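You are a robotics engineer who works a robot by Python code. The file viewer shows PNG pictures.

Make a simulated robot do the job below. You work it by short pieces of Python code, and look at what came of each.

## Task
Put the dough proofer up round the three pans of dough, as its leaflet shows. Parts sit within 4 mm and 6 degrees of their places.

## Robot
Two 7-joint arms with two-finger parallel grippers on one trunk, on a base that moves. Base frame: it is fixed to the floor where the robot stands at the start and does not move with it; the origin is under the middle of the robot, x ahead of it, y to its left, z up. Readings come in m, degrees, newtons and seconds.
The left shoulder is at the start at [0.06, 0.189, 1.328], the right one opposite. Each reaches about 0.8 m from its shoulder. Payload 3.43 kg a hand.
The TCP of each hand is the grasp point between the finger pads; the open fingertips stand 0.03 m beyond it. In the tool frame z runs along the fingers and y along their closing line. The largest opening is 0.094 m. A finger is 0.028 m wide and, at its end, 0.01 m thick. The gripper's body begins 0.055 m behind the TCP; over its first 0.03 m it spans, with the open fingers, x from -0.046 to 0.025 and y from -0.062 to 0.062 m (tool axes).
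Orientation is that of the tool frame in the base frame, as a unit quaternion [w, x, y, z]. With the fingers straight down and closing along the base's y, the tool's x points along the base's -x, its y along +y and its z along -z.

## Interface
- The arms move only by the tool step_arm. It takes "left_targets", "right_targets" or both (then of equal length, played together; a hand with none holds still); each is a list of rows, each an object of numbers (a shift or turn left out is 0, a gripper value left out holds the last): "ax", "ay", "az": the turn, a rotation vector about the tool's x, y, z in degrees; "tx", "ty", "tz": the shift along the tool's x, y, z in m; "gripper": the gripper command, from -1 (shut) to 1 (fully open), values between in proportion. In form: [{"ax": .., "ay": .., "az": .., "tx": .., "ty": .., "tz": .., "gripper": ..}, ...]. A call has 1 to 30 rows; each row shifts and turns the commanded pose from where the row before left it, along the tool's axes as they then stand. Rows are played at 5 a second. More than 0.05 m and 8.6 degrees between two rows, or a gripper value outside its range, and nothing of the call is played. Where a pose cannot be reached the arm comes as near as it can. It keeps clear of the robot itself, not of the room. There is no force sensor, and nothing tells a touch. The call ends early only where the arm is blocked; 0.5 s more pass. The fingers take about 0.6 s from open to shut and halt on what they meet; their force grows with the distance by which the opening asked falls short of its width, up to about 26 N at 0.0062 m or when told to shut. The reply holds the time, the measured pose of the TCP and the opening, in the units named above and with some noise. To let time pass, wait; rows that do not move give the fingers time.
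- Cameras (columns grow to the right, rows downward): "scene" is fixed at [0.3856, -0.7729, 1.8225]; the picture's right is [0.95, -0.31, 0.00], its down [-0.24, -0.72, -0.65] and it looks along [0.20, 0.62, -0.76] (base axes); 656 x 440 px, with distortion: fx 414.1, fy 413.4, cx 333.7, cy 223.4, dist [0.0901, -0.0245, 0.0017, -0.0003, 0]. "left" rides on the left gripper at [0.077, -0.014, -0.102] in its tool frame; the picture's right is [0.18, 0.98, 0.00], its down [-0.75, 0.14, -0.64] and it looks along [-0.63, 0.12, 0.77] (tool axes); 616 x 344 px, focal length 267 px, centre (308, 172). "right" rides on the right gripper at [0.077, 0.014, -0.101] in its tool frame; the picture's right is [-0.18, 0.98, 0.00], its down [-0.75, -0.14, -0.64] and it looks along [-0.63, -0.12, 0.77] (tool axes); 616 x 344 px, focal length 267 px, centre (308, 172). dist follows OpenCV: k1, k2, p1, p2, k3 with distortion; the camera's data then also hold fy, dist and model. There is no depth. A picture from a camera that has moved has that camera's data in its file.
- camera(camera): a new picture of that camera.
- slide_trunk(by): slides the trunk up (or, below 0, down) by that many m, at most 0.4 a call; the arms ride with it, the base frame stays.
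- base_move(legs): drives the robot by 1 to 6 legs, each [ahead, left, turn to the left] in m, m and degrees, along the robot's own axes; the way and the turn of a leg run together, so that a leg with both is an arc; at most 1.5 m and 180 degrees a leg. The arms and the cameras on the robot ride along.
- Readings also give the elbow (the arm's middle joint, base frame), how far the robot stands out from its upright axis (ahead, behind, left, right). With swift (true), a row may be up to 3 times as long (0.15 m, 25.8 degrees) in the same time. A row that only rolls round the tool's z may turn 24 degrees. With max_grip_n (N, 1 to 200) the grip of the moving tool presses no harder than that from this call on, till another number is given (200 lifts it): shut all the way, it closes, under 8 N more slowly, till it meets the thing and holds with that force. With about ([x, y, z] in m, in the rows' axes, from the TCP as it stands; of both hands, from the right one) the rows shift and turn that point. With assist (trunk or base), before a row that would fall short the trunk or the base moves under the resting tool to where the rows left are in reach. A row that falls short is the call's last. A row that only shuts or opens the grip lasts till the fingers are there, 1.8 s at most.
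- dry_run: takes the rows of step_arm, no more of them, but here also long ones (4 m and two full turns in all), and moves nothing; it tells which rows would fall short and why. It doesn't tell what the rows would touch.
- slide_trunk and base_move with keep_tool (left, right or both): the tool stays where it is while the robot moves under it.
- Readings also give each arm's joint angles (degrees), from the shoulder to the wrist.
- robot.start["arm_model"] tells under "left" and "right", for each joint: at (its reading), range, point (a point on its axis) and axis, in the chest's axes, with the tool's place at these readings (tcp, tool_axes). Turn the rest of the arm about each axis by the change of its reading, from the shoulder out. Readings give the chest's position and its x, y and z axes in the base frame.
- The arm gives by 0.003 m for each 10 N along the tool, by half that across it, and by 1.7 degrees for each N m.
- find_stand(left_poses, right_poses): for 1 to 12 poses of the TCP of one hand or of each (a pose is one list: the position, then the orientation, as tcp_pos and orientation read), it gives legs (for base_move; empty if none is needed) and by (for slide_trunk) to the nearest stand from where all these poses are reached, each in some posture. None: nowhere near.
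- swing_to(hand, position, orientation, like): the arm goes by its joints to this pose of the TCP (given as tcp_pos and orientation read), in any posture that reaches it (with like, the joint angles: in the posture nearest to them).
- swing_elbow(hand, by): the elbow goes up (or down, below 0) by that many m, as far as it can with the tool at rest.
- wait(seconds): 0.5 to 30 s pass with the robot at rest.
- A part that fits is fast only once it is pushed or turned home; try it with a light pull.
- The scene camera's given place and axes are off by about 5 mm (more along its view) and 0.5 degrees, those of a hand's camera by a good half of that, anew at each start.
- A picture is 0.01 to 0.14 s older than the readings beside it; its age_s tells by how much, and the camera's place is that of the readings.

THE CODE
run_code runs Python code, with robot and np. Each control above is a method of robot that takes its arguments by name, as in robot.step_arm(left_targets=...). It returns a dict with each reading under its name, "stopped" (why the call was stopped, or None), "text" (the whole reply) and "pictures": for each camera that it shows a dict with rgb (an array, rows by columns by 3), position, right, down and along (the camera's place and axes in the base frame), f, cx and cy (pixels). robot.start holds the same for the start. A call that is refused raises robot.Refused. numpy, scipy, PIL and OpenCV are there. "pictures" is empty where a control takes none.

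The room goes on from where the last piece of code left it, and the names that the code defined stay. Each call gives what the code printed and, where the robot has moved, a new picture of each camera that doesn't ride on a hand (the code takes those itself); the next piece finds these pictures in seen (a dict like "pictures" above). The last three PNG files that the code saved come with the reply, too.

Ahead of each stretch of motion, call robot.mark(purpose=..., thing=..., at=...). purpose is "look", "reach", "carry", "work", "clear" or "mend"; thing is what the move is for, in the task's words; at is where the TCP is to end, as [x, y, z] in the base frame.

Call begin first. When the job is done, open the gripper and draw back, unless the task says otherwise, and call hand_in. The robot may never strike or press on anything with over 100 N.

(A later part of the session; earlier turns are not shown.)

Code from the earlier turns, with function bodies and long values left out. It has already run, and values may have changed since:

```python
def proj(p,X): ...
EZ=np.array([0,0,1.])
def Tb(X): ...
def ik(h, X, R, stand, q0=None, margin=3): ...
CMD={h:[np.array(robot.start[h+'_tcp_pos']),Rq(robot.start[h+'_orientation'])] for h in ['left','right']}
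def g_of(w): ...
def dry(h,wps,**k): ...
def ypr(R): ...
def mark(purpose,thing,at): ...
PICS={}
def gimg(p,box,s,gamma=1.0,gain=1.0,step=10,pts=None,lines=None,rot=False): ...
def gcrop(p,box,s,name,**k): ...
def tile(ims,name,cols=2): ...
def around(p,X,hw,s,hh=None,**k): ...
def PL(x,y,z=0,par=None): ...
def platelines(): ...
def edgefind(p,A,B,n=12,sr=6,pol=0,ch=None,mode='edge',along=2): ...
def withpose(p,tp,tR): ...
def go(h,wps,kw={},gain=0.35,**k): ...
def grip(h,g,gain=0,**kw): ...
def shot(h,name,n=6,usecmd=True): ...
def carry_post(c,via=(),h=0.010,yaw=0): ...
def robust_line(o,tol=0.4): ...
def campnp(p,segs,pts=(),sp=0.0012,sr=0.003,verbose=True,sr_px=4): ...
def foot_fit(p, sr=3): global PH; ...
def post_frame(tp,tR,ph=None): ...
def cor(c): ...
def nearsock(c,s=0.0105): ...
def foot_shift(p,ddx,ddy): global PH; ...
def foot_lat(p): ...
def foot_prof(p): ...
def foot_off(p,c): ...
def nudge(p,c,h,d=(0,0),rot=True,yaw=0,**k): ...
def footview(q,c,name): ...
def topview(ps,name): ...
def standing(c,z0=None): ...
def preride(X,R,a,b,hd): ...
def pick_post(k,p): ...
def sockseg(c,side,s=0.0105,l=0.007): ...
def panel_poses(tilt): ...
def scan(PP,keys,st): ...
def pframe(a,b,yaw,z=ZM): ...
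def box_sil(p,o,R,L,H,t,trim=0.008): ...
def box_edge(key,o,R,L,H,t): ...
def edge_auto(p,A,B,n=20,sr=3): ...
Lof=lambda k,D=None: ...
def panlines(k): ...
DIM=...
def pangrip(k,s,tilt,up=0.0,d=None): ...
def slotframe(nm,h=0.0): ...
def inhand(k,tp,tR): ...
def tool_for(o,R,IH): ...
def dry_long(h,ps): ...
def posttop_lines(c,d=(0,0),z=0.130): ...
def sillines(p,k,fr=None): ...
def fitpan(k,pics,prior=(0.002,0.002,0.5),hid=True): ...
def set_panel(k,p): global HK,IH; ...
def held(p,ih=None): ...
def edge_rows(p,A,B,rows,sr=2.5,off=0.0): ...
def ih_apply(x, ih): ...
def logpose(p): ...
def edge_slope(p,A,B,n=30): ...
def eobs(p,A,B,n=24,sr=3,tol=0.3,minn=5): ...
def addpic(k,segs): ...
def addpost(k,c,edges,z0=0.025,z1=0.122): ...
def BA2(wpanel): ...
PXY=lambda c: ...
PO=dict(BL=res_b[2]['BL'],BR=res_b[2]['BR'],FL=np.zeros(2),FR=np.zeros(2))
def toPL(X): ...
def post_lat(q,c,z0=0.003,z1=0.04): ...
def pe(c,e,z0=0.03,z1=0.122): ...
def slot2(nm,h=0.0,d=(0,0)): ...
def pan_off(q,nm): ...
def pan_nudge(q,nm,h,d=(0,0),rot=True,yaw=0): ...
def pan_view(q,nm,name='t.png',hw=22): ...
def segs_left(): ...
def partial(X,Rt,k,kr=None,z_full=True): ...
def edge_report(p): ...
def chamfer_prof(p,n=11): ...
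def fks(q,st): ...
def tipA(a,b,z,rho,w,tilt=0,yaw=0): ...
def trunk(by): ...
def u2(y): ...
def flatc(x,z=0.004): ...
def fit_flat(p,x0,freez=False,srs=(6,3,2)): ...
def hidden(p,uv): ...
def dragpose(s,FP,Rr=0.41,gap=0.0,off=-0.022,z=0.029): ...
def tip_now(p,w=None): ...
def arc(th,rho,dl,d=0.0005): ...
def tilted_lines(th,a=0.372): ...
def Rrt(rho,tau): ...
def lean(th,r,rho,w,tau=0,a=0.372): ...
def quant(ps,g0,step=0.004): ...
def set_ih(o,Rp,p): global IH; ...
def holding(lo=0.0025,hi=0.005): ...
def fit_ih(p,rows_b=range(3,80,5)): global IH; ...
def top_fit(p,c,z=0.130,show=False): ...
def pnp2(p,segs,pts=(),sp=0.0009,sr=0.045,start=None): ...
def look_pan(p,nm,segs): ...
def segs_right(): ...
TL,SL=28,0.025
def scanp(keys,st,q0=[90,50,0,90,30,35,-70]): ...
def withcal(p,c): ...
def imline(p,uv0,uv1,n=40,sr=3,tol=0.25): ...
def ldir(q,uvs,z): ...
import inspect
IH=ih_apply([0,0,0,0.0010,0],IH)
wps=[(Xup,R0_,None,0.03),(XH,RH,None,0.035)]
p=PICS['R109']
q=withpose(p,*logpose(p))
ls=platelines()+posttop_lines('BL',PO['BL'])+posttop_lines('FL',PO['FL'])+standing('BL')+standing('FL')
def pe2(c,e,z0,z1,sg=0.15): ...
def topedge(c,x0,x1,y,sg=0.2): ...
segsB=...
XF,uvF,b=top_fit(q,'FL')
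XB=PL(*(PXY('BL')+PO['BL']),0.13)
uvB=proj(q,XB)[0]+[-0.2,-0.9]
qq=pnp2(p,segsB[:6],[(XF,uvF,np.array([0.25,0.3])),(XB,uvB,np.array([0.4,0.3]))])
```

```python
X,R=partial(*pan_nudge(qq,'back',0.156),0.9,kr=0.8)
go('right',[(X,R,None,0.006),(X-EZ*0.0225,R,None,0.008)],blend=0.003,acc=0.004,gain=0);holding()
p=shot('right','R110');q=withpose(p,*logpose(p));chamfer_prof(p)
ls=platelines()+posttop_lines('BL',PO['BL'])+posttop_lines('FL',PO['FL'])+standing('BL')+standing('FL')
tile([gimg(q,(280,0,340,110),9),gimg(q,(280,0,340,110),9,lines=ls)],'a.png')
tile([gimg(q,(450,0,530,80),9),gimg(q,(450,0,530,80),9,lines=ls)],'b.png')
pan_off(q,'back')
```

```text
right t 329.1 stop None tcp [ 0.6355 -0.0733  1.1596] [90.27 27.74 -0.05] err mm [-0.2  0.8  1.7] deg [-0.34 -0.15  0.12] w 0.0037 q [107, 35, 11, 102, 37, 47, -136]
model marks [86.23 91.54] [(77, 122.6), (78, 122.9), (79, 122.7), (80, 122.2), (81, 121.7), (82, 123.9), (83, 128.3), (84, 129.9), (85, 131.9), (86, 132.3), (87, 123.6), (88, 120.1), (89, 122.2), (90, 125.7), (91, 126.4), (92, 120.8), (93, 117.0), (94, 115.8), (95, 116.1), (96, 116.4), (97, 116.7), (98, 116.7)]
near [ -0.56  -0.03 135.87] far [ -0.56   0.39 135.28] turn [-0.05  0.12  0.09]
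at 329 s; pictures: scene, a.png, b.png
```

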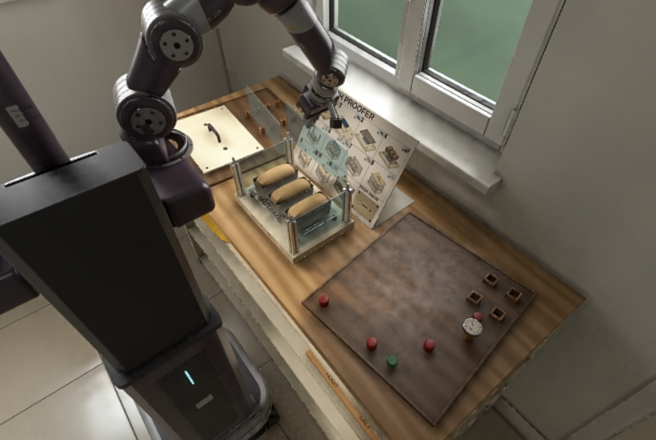

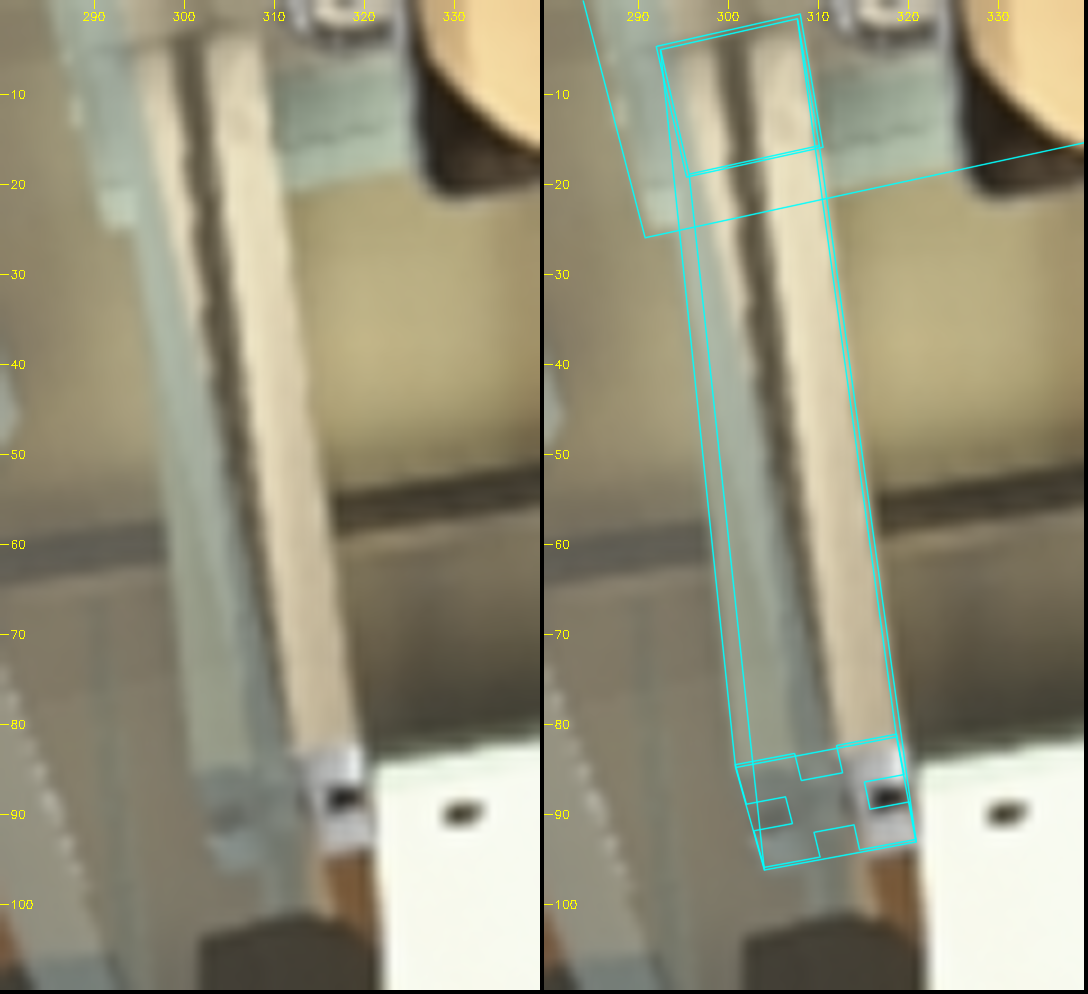

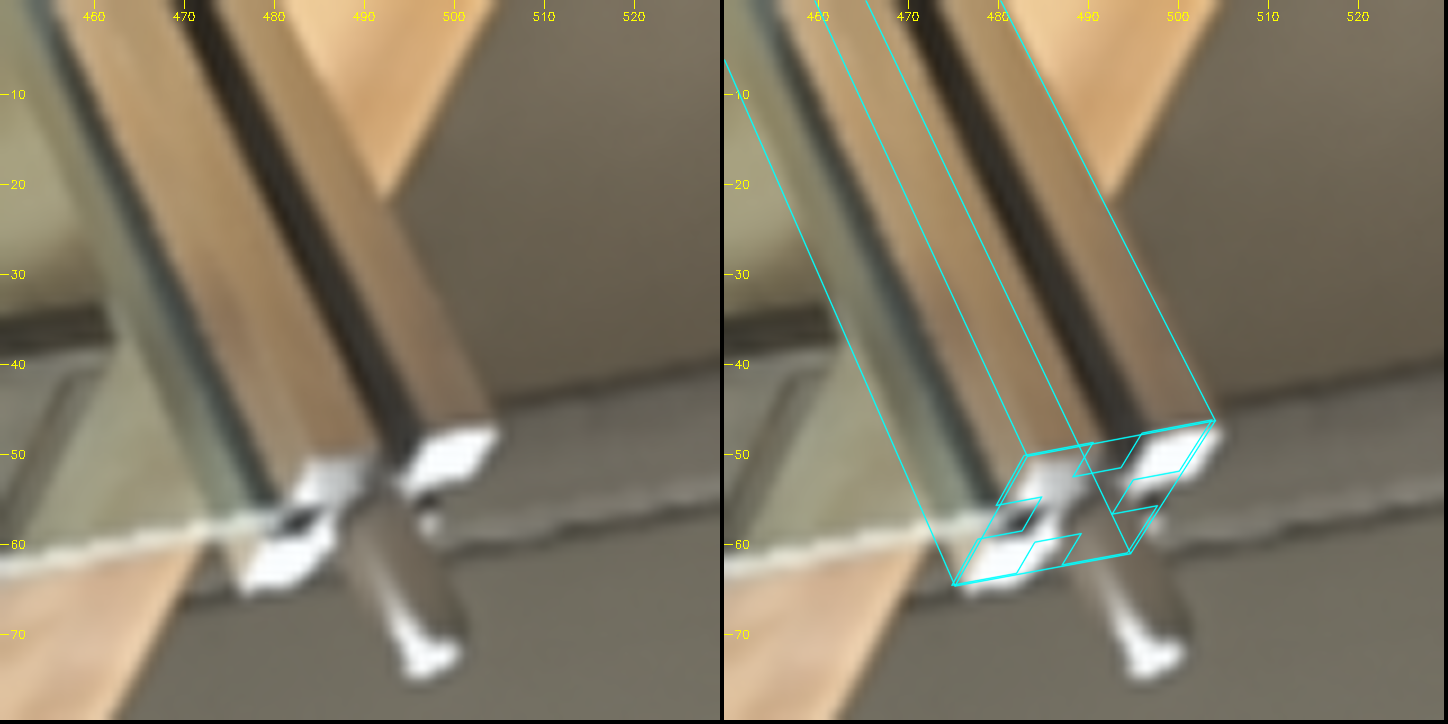

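```python
segsB=[pe2('BL',(-0.01,-0.01),0.02,0.10),pe2('BL',(-0.0026,-0.01),0.01,0.09),pe2('BL',(0.0026,-0.01),0.005,0.06),
 pe2('FL',(-0.01,-0.01),0.08,0.125),pe2('FL',(-0.0026,-0.01),0.075,0.125),pe2('FL',(0.0026,-0.01),0.075,0.125)]
XF,uvF,b=top_fit(q,'FL');print(b);uvB=proj(q,XB)[0]+[0.1,0.5]
qq=pnp2(p,segsB[:6],[(XF,uvF,np.array([0.25,0.3])),(XB,uvB,np.array([0.5,0.4]))]);pan_off(qq,'back');pan_view(qq,'back',hw=16)
edge_report(qq)
im=p['rgb'].astype(float)
for v in (60,70,76,80,83): print(v,[(u,int(im[v,u].mean()),int(im[v,u,2]-im[v,u,0])) for u in range(302,316)])
```

```text
(34.59956741333008, np.float64(1.5), np.float64(0.5))
dev [ 0.4  0.9 -1.6] [-0.01  0.   -0.01] res [(23, 0.04, 0.16), (24, 0.51, 0.07), (24, -0.09, 0.13), (22, 0.1, 0.1), (24, 0.01, 0.05), (24, -0.2, 0.05)] [array([-0.2, -0.1]), array([0.2, 0. ])]
near [  0.35  -0.38 134.34] far [  0.35   0.01 133.71] turn [-0.04  0.13  0.08]
(0, 0, 1) -1.0(20) -0.2(13) -0.2(37) -1.5(20) -0.2(26) -0.0(27) 1.3(12) -1.6(9) 1.5(6) -0.4(24) -0.4(30) -0.5(30) -0.6(32)
(0, 1, 1) -1.0(18) -0.9(19) 1.0(18) -0.5(11) -0.6(23) 0.1(14) -0.8(20) -1.0(45) -0.7(23) -0.5(17) -0.3(18) -0.2(21) -0.9(15)
(0, 0, 0) 0.1(9) 0.4(8) 0.1(9) -1.4(11) 0.4(22) -0.1(20) -0.2(16) -0.4(11) 0.2(8) 0.2(9) 1.7(11) 1.4(17) 0.9(18)
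(0, 1, 0) 0.9(7) -0.0(17) -0.0(26) -0.3(28) 1.5(55) 1.4(61) 1.0(62) 0.3(50) -0.2(54) -0.3(44) 1.7(31) 1.5(55) 1.2(61)
(2, 1, 1) 0.5(23) 1.1(34) 1.3(36) 1.2(27) 1.6(18) -0.5(15)
60 [(302, 151, -10), (303, 161, -7), (304, 159, -5), (305, 137, -5), (306, 120, -8), (307, 95, -16), (308, 98, -25), (309, 141, -33), (310, 195, -39), (311, 199, -42), (312, 187, -43), (313, 182, -42), (314, 182, -41), (315, 177, -40)]
70 [(302, 146, -14), (303, 144, -13), (304, 147, -12), (305, 151, -8), (306, 139, -4), (307, 130, -2), (308, 123, -6), (309, 97, -15), (310, 115, -26), (311, 178, -35), (312, 192, -40), (313, 184, -41), (314, 179, -42), (315, 176, -41)]
76 [(302, 149, -15), (303, 148, -14), (304, 147, -14), (305, 147, -12), (306, 145, -9), (307, 129, -5), (308, 122, -2), (309, 118, -4), (310, 104, -13), (311, 129, -25), (312, 180, -36), (313, 186, -40), (314, 180, -41), (315, 177, -42)]
80 [(302, 149, -15), (303, 148, -14), (304, 146, -15), (305, 146, -14), (306, 143, -12), (307, 131, -9), (308, 123, -4), (309, 122, -2), (310, 120, -7), (311, 118, -17), (312, 150, -29), (313, 176, -37), (314, 180, -40), (315, 176, -40)]
83 [(302, 147, -14), (303, 148, -13), (304, 148, -13), (305, 147, -13), (306, 147, -12), (307, 142, -10), (308, 129, -6), (309, 127, -3), (310, 127, -3), (311, 130, -8), (312, 149, -14), (313, 169, -18), (314, 168, -17), (315, 166, -15)]
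at 329 s; pictures: t.png
```

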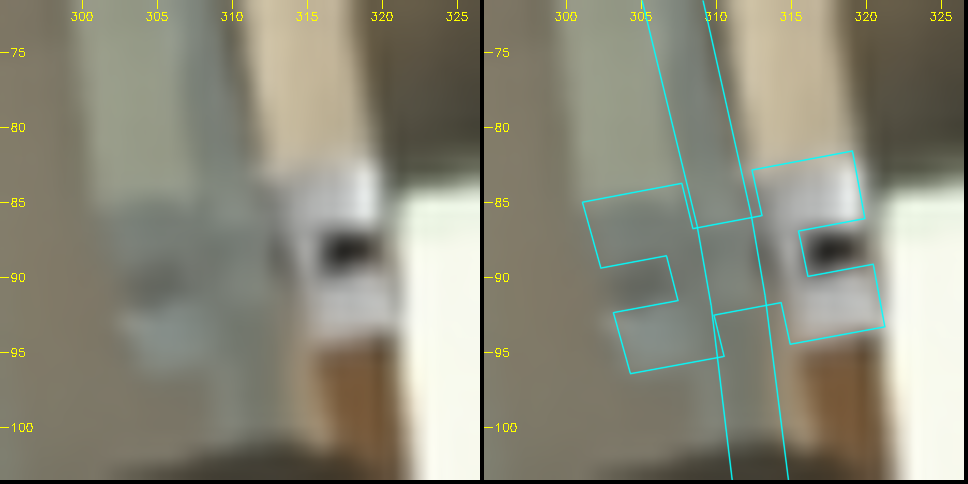

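```python
S0=shot('scene','S110')
X,R=partial(*pan_nudge(qq,'back',0.1318,d=(0,0.0001)),0.8,kr=0.6)
go('right',[(X,R,None,0.002),(X-EZ*0.0105,R,None,0.002)],blend=0.0005,acc=0.004,gain=0);holding()
p=shot('right','R111');q=withpose(p,*logpose(p));chamfer_prof(p);pan_off(q,'back');pan_view(q,'back',hw=22)
S1=shot('scene','S111')
Xn=PL(*(PXY('BR')),0.13)
tile([around(S0,Xn,26,14),around(S1,Xn,26,14)],'a.png')
```

```text
right t 331.0 stop None tcp [ 0.6356 -0.0732  1.1461] [90.19 27.9   0.06] err mm [-0.   1.4  0.9] deg [-0.26 -0.08  0.14] w 0.0037 q [107, 36, 12, 101, 38, 46, -138]
model marks [86.23 91.54] [(77, 117.5), (78, 117.2), (79, 117.2), (80, 116.7), (81, 116.2), (82, 115.7), (83, 115.4), (84, 116.5), (85, 116.5), (86, 113.8), (87, 110.0), (88, 108.2), (89, 108.4), (90, 110.2), (91, 111.2), (92, 107.9), (93, 103.8), (94, 103.3), (95, 111.3), (96, 122.1), (97, 108.7), (98, 101.3)]
near [ -0.09   0.18 121.98] far [ -0.09   0.49 122.14] turn [ 0.06 -0.03  0.06]
at 331 s; pictures: scene, t.png, a.png
```

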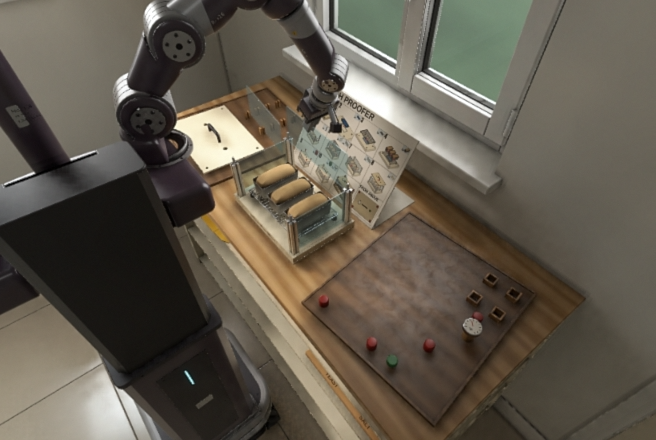

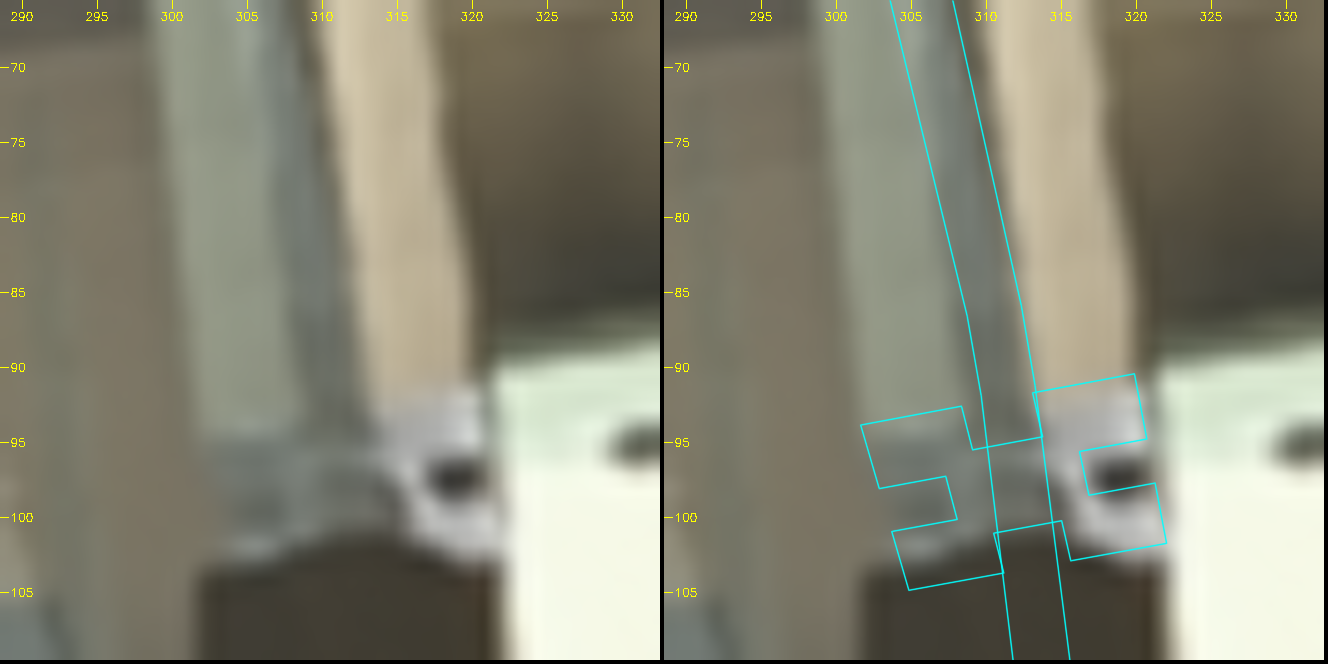

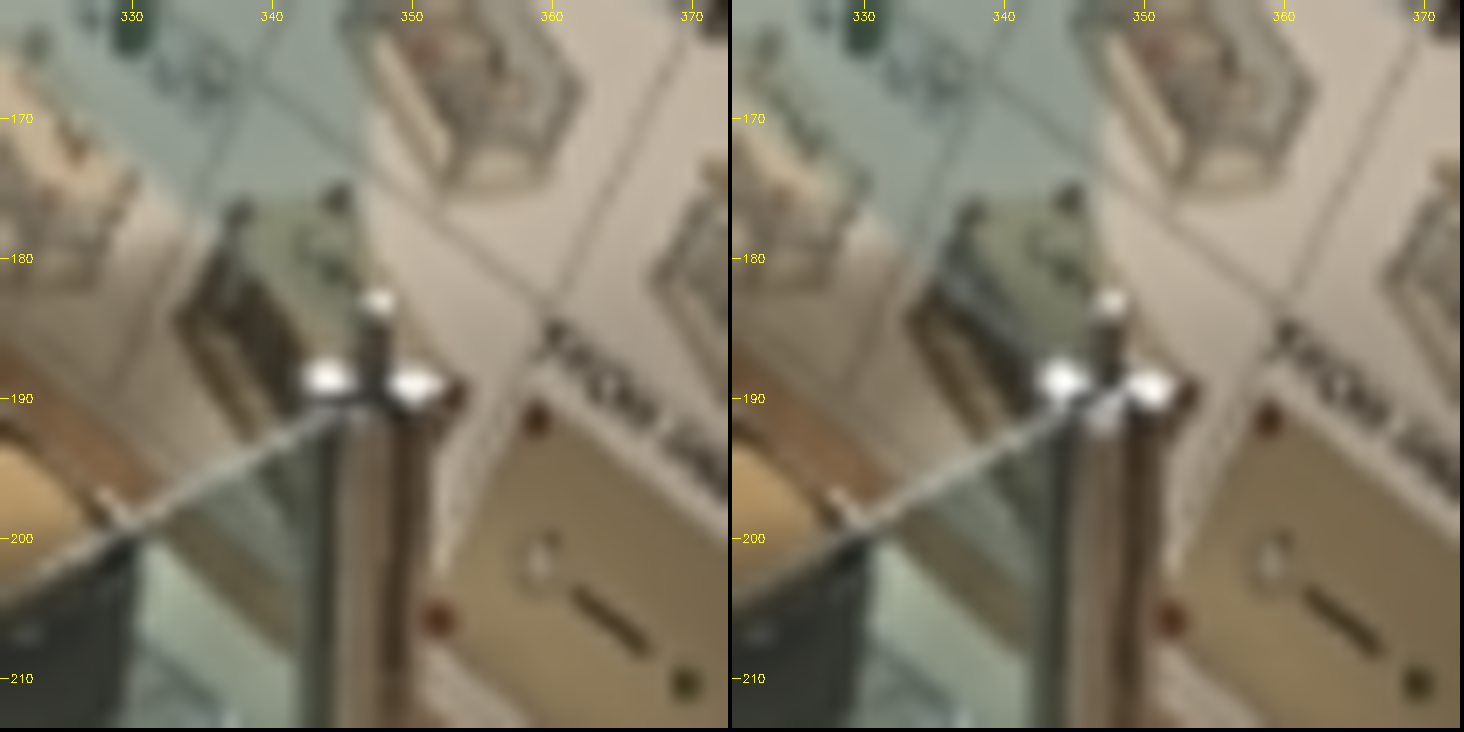

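```python
X,R=CMD['right']
go('right',[(X-EZ*0.012,R,None,0.006),(X-EZ*0.112,R,None,0.014)],blend=0.001,acc=0.004,gain=0);holding()
p=shot('right','R112');q=withpose(p,*logpose(p));chamfer_prof(p);pan_off(q,'back')
ls=platelines()+posttop_lines('BL',PO['BL'])+posttop_lines('FL',PO['FL'])+standing('BL')+standing('FL')
gcrop(q,(180,0,616,200),4,'a.png');pan_view(q,'back',hw=22)
S2=shot('scene','S112');tile([around(S0,Xn,26,14),around(S2,Xn,26,14)],'b.png')
```

```text
right t 333.7 stop None tcp [ 0.6346 -0.0741  1.0342] [90.19 27.93  0.14] err mm [-1.1  0.6  0.9] deg [-0.23 -0.    0.18] w 0.0037 q [107, 50, 19, 92, 47, 38, -150]
model marks [86.23 91.54] [(77, 148.2), (78, 145.9), (79, 136.6), (80, 122.1), (81, 118.1), (82, 118.6), (83, 119.3), (84, 118.9), (85, 117.6), (86, 114.5), (87, 110.1), (88, 108.5), (89, 108.3), (90, 107.8), (91, 105.8), (92, 102.2), (93, 98.3), (94, 96.9), (95, 96.3), (96, 94.8), (97, 95.0), (98, 99.0)]
near [-0.83  1.31  9.96] far [-0.83  1.79 10.28] turn [ 0.13 -0.07  0.1 ]
at 334 s; pictures: scene, a.png, t.png, b.png
```

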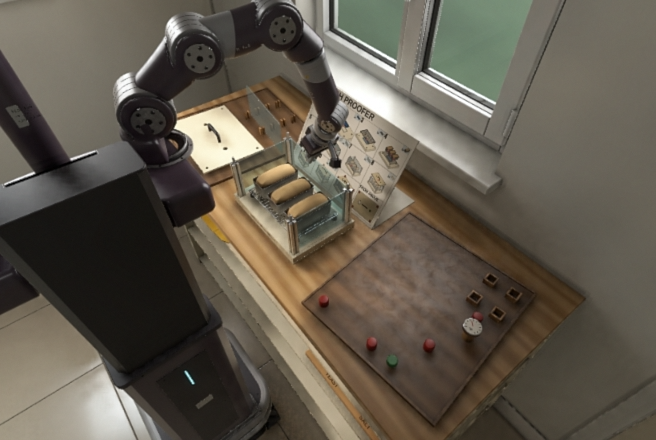

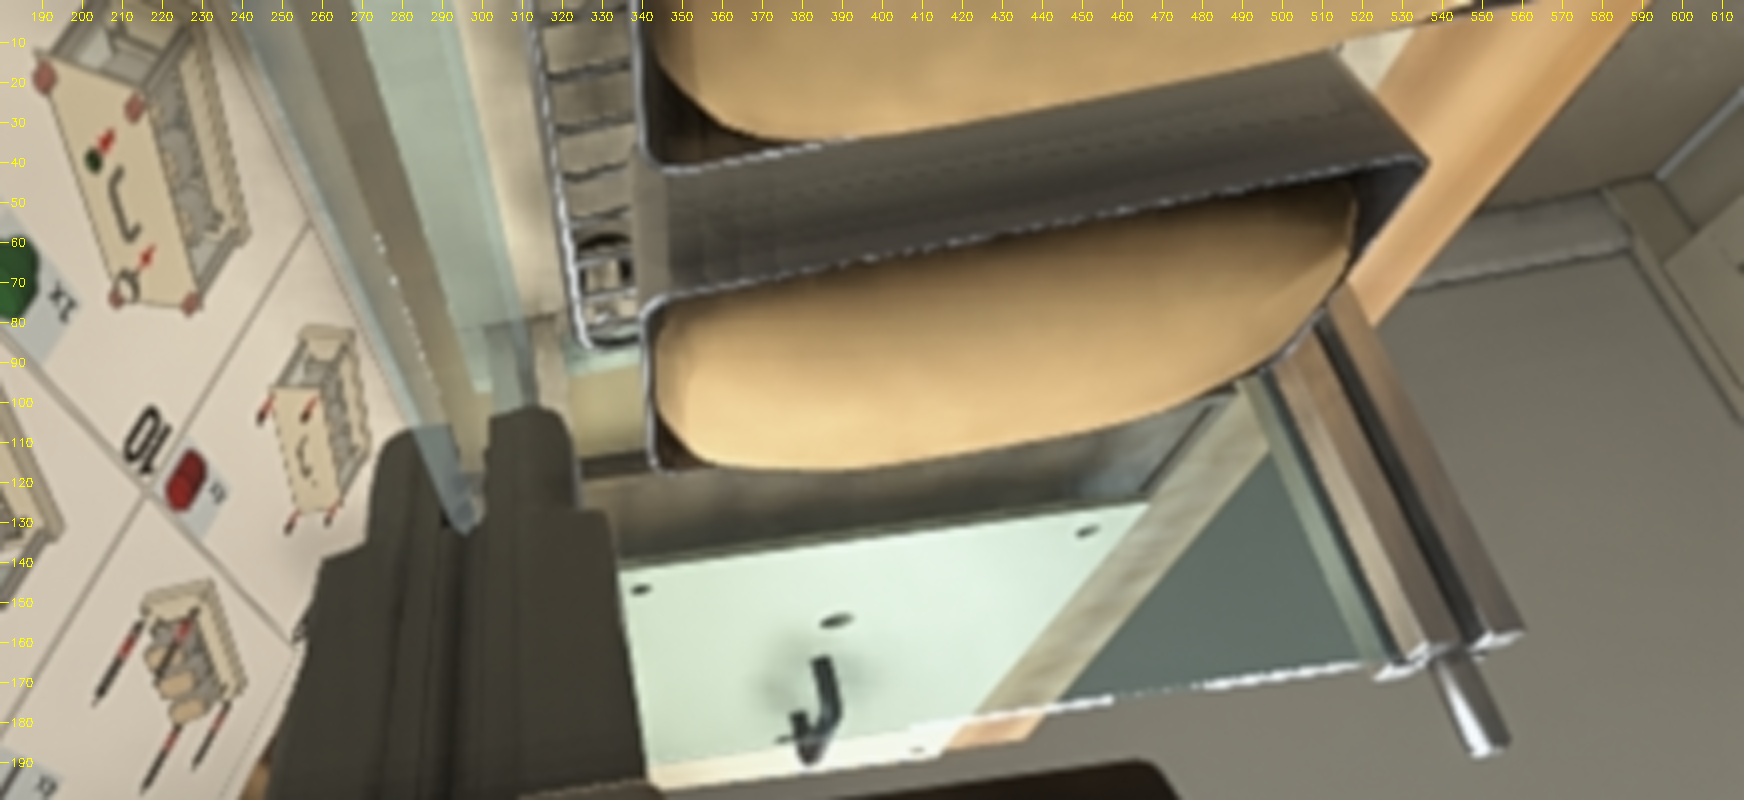

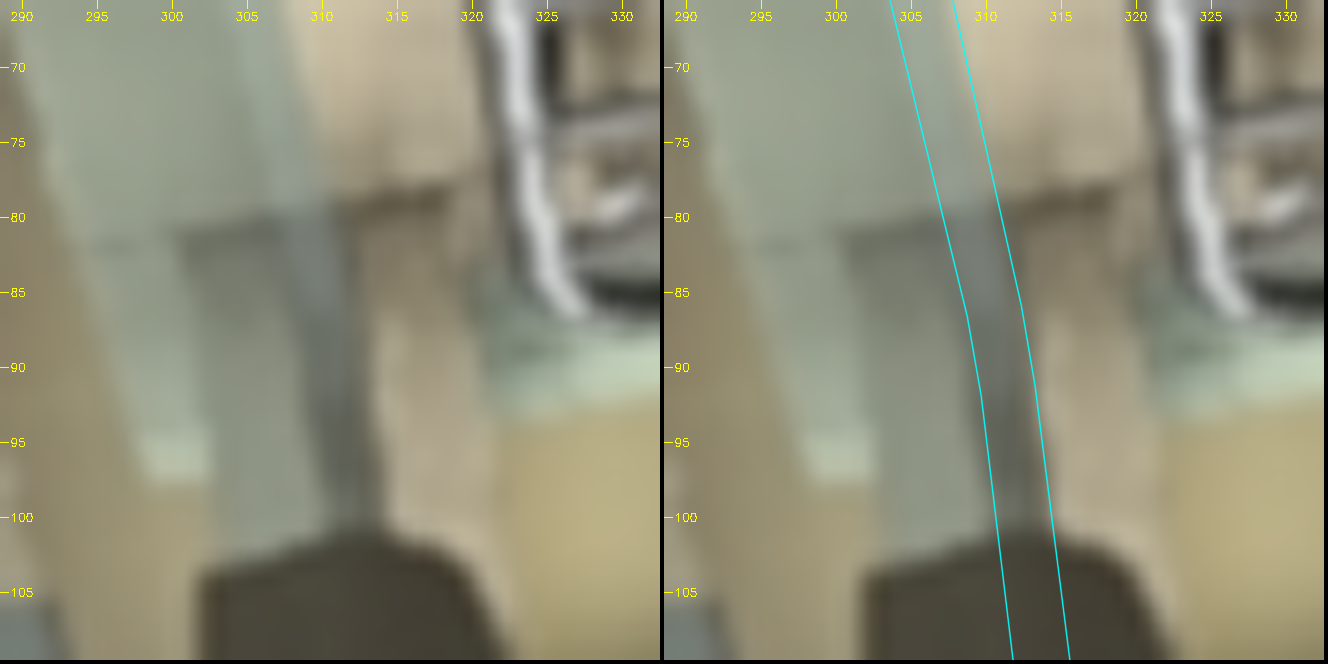

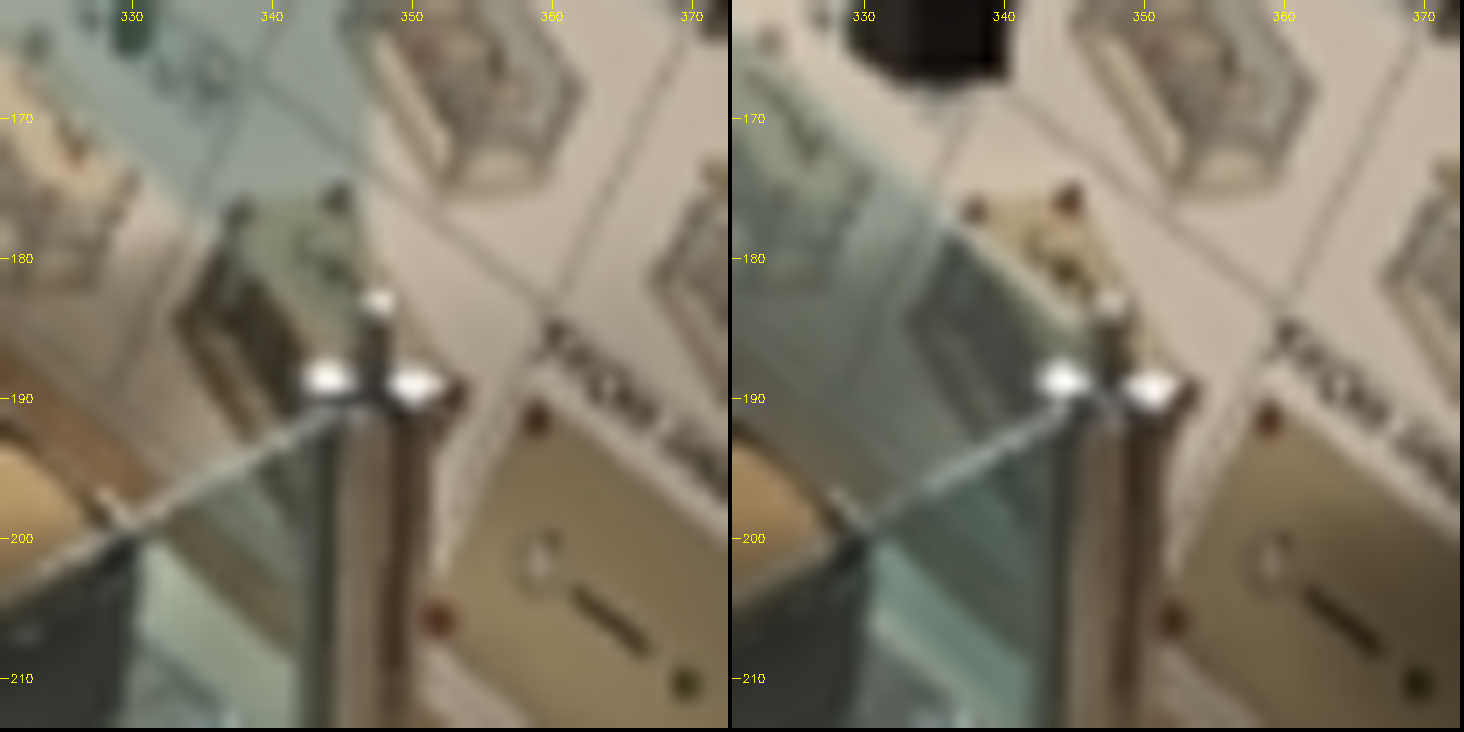

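```python
X,R=CMD['right']
go('right',[(X-EZ*0.0107,R,None,0.003)],acc=0.003,gain=0);holding()
p=shot('right','R113');q=withpose(p,*logpose(p));chamfer_prof(p);pan_off(q,'back');pan_view(q,'back',hw=22)
S2=shot('scene','S113');Xm=PL(0.095,0,0.13);tile([around(S2,Xm,60,12,hh=50)],'b.png',1)
print(DIM,SL,TL)
```

```text
right t 335.0 stop None tcp [ 0.6354 -0.0731  1.0241] [90.19 27.62  0.  ] err mm [-0.2  1.6  1.6] deg [-0.53 -0.13  0.12] w 0.0037 q [107, 52, 19, 91, 48, 37, -150]
model marks [86.23 91.54] [(77, 159.5), (78, 158.9), (79, 156.9), (80, 155.2), (81, 153.0), (82, 150.8), (83, 147.6), (84, 145.4), (85, 144.2), (86, 137.4), (87, 119.9), (88, 113.2), (89, 113.4), (90, 113.0), (91, 110.5), (92, 105.7), (93, 103.1), (94, 101.4), (95, 100.7), (96, 101.1), (97, 101.0), (98, 100.8)]
near [-0.59  0.34  0.71] far [-0.6   0.52 -0.45] turn [0.   0.24 0.04]
{'Ll': 0.278, 'Ls': 0.178, 'H': 0.129, 't': 0.004} 0.025 28
at 335 s; pictures: scene, t.png, b.png
```

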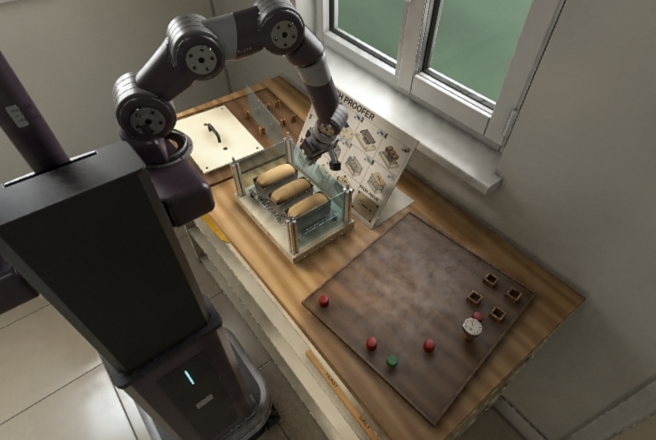

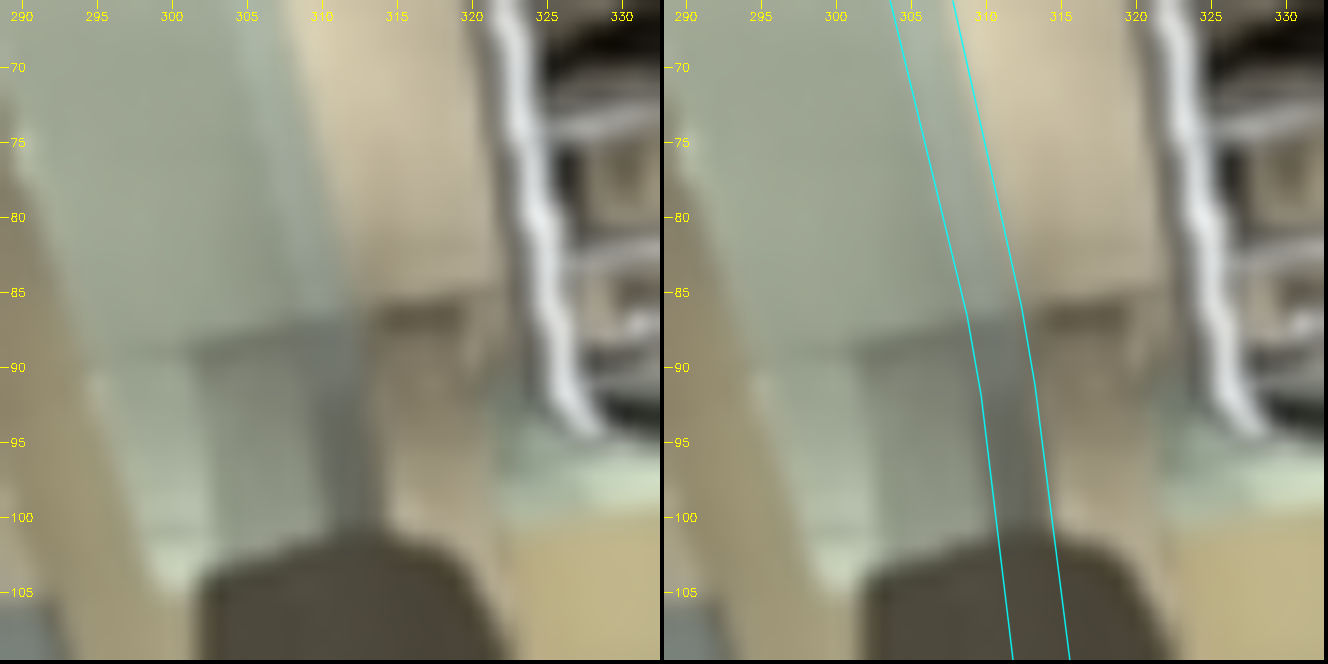

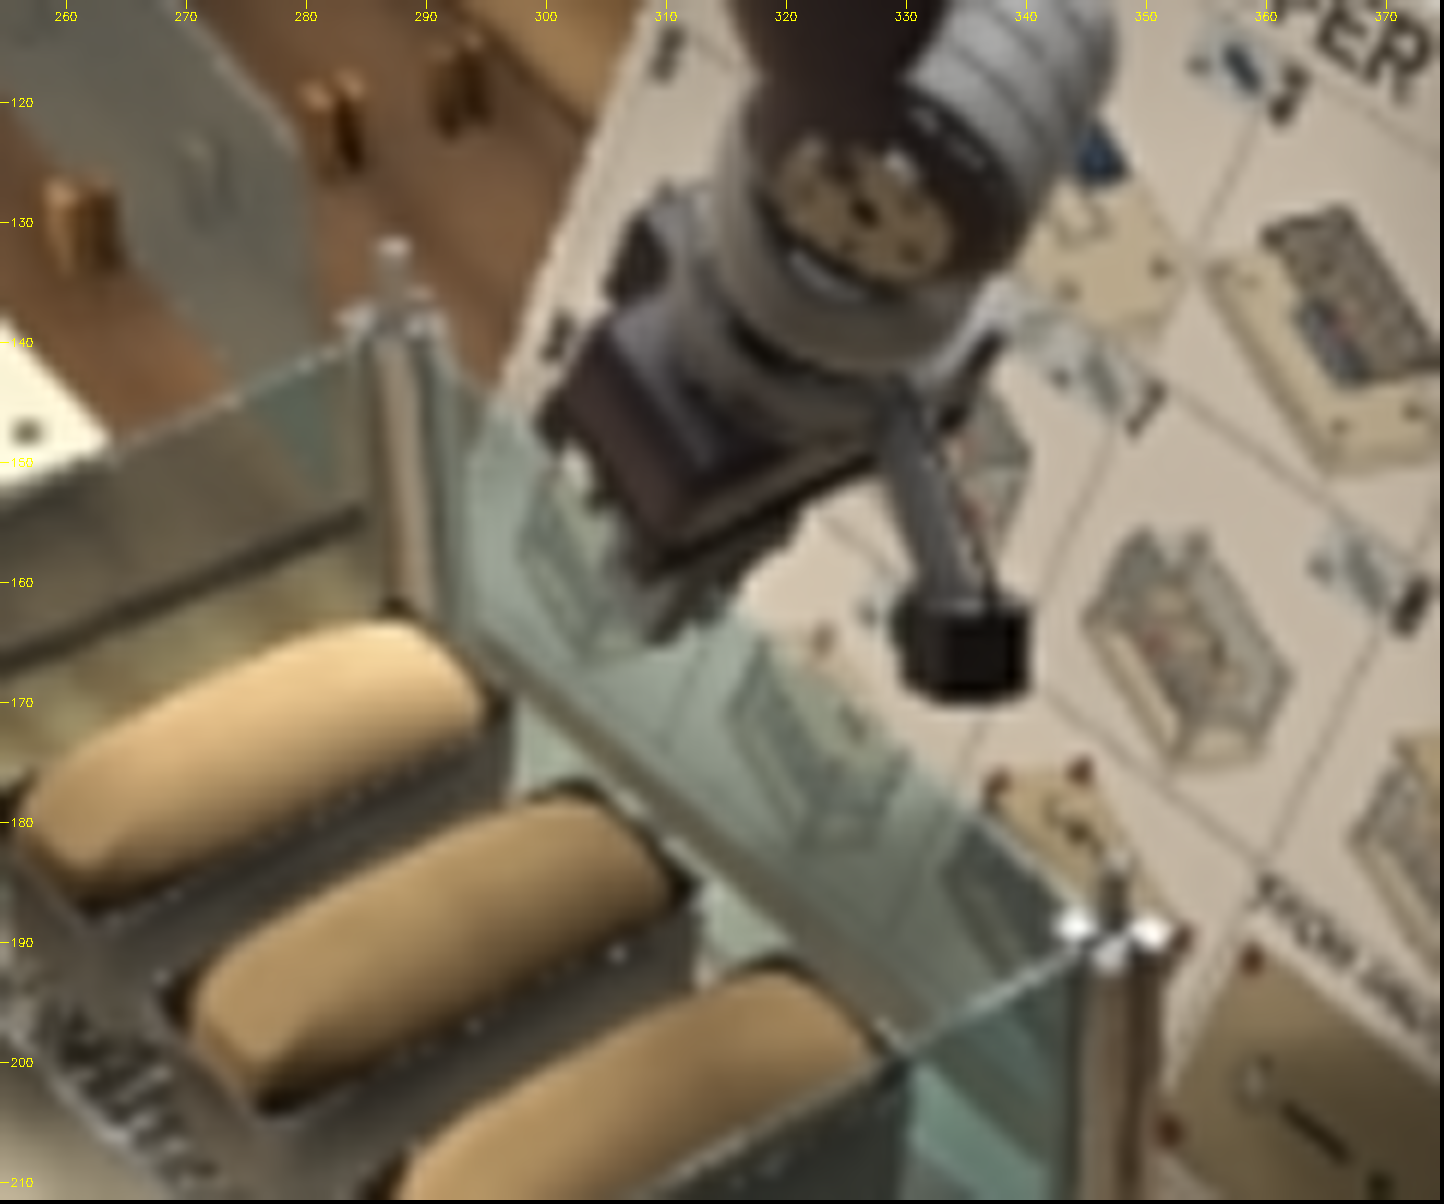

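```python
for n in('R104','R105','R106','R107','R108'): print(n,Tb(PICS[n]['tp']),ypr(PICS[n]['tR']))
X,R=CMD['right'];g24=g_of(0.024)
XP,RP=pangrip('P1',SL,TL,up=0.05);print(Tb(XP),ypr(RP))
wps=[(X+EZ*0.085,R,None,0.025),(np.r_[XP[:2],X[2]+0.085]*0.85+0.15*(X+EZ*0.085),RP,None,0.04),(XP,RP,None,0.03)]
dry('right',wps,blend=0.04)
for nm,stn in[('a',(-0.07,-0.06,90,1.335)),('b',(-0.05,-0.08,90,1.335)),('c',(0.062,-0.115,90,1.335))]:
    print(stn,[ik('right',*tool_for(*slot2('front',h),IH),stn,[106,34,6,105,36,50,-133]) for h in(0.163,0.13,0)])
```

```text
R104 [ 0.5389 -0.2341  1.0238] [ 0.02 22.02 -0.29]
R105 [0.4429 0.1317 1.1157] [87.87 27.91 -0.04]
R106 [0.7454 0.3313 1.0526] [86.4  27.85 -0.05]
R107 [0.7464 0.3314 0.9982] [86.47 27.86  0.11]
R108 [0.7467 0.3325 1.0333] [86.47 27.84  0.08]
[0.6951 0.3244 1.0478] [82.36 28.    0.  ]
16 rows; every row is in reach
(-0.07, -0.06, 90, 1.335) [(array([ 117.,   29.,    8.,  112.,   33.,   50., -143.]), 0.0), (array([ 117.,   32.,   10.,  111.,   35.,   46., -147.]), 0.0), (array([ 117.,   49.,   20.,   99.,   47.,   34., -162.]), 0.0)]
(-0.05, -0.08, 90, 1.335) [(array([ 116.,   25.,   10.,  118.,   35.,   47., -144.]), 0.0), (array([ 116.,   28.,   13.,  116.,   39.,   42., -149.]), 0.0), (array([ 116.,   44.,   26.,  102.,   53.,   32., -167.]), 0.0)]
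(0.062, -0.115, 90, 1.335) [(array([ 120.,    8.,   18.,  139.,   42.,   37., -158.]), 0.0), (array([ 120.,   10.,   27.,  134.,   48.,   33., -166.]), 0.0), (array([ 120.,    0.,   86.,   87.,   50.,   32., -169.]), 0.0)]
at 335 s; pictures: scene
```

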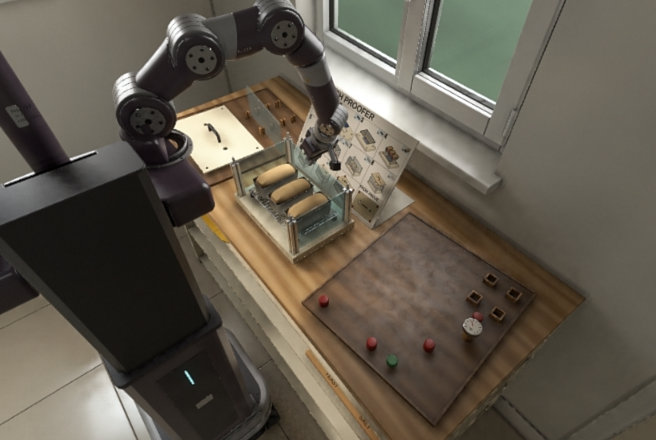

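```python
mark('clear','back panel',X+EZ*0.085)
grip('right',g24)
mark('reach','front panel',pangrip('P1',SL,TL)[0])
go('right',wps,blend=0.04)
p=shot('right','R114');p['open']=True
fitpan('P1',[p],prior=(0.002,0.002,0.5))
gcrop(p,(150,0,616,200),3.6,'a.png',lines=sillines(p,'P1') if 'p' in inspect.signature(sillines).parameters else None)
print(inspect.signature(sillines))
```

```text
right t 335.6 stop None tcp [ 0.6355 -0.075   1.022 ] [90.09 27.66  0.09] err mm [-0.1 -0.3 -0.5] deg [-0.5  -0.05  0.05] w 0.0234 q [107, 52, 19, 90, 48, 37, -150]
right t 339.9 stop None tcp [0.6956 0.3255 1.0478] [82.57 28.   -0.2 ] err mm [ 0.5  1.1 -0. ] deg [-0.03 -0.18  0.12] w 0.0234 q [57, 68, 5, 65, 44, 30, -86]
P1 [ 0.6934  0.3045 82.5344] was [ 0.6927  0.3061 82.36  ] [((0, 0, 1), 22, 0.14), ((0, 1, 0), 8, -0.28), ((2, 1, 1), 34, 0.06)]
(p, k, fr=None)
at 340 s; pictures: scene, a.png
```

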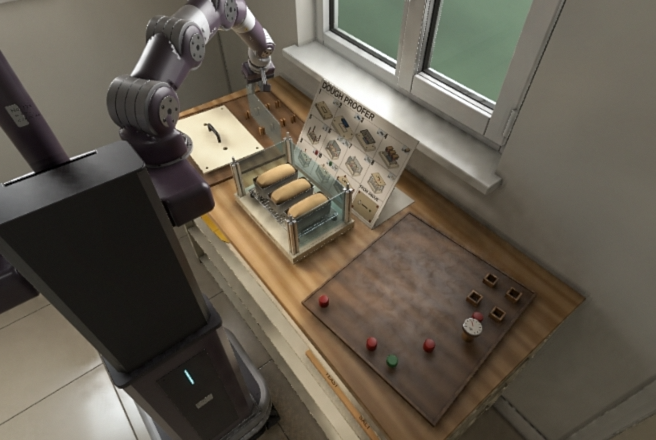

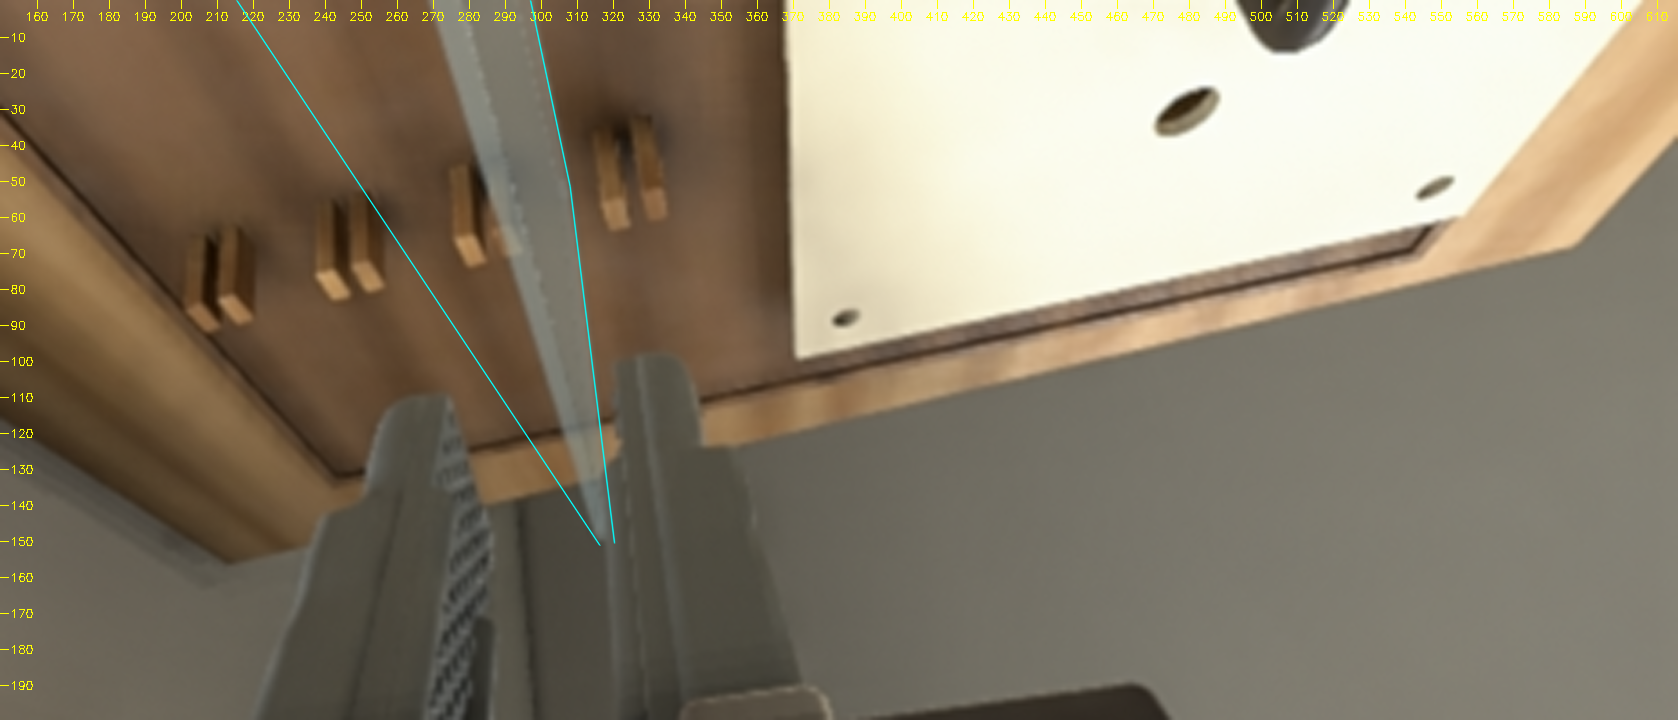

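```python
XP,RP=pangrip('P1',SL,TL)
go('right',[(XP+EZ*0.02,RP,None,0.012),(XP,RP,None,0.008)],blend=0.005,acc=0.005)
p=shot('right','R115');p['open']=True
fitpan('P1',[PICS['R114'],p],prior=(0.002,0.002,0.5))
o,R=inhand('P1',p['tp'],p['tR']);print(o,R.round(4))
print('lateral at pad mm',(o+R@np.array([SL,0,0.129]))*1000)
gcrop(p,(220,0,400,200),5,'a.png')
```

```text
right t 341.6 stop None tcp [0.6949 0.3204 0.9981] [82.57 27.77 -0.01] err mm [-0.8 -2.4  0.2] deg [-0.23  0.02  0.03] w 0.0234 q [57, 75, 6, 59, 47, 29, -89]
P1 [ 0.6933  0.3035 82.5193] was [ 0.6934  0.3045 82.5344] [((0, 0, 1), 22, -0.02), ((0, 1, 0), 8, -0.43), ((2, 1, 1), 34, -0.12), ((0, 0, 1), 20, 0.3), ((0, 1, 0), 14, -0.07), ((2, 1, 1), 17, 0.16)]
[ 0.0818 -0.0004  0.1168] [[-0.8839 -0.0006 -0.4677]
 [-0.0006  1.     -0.0001]
 [ 0.4677  0.0002 -0.8839]]
lateral at pad mm [-0.6274 -0.4645 14.4556]
at 342 s; pictures: scene, a.png
```

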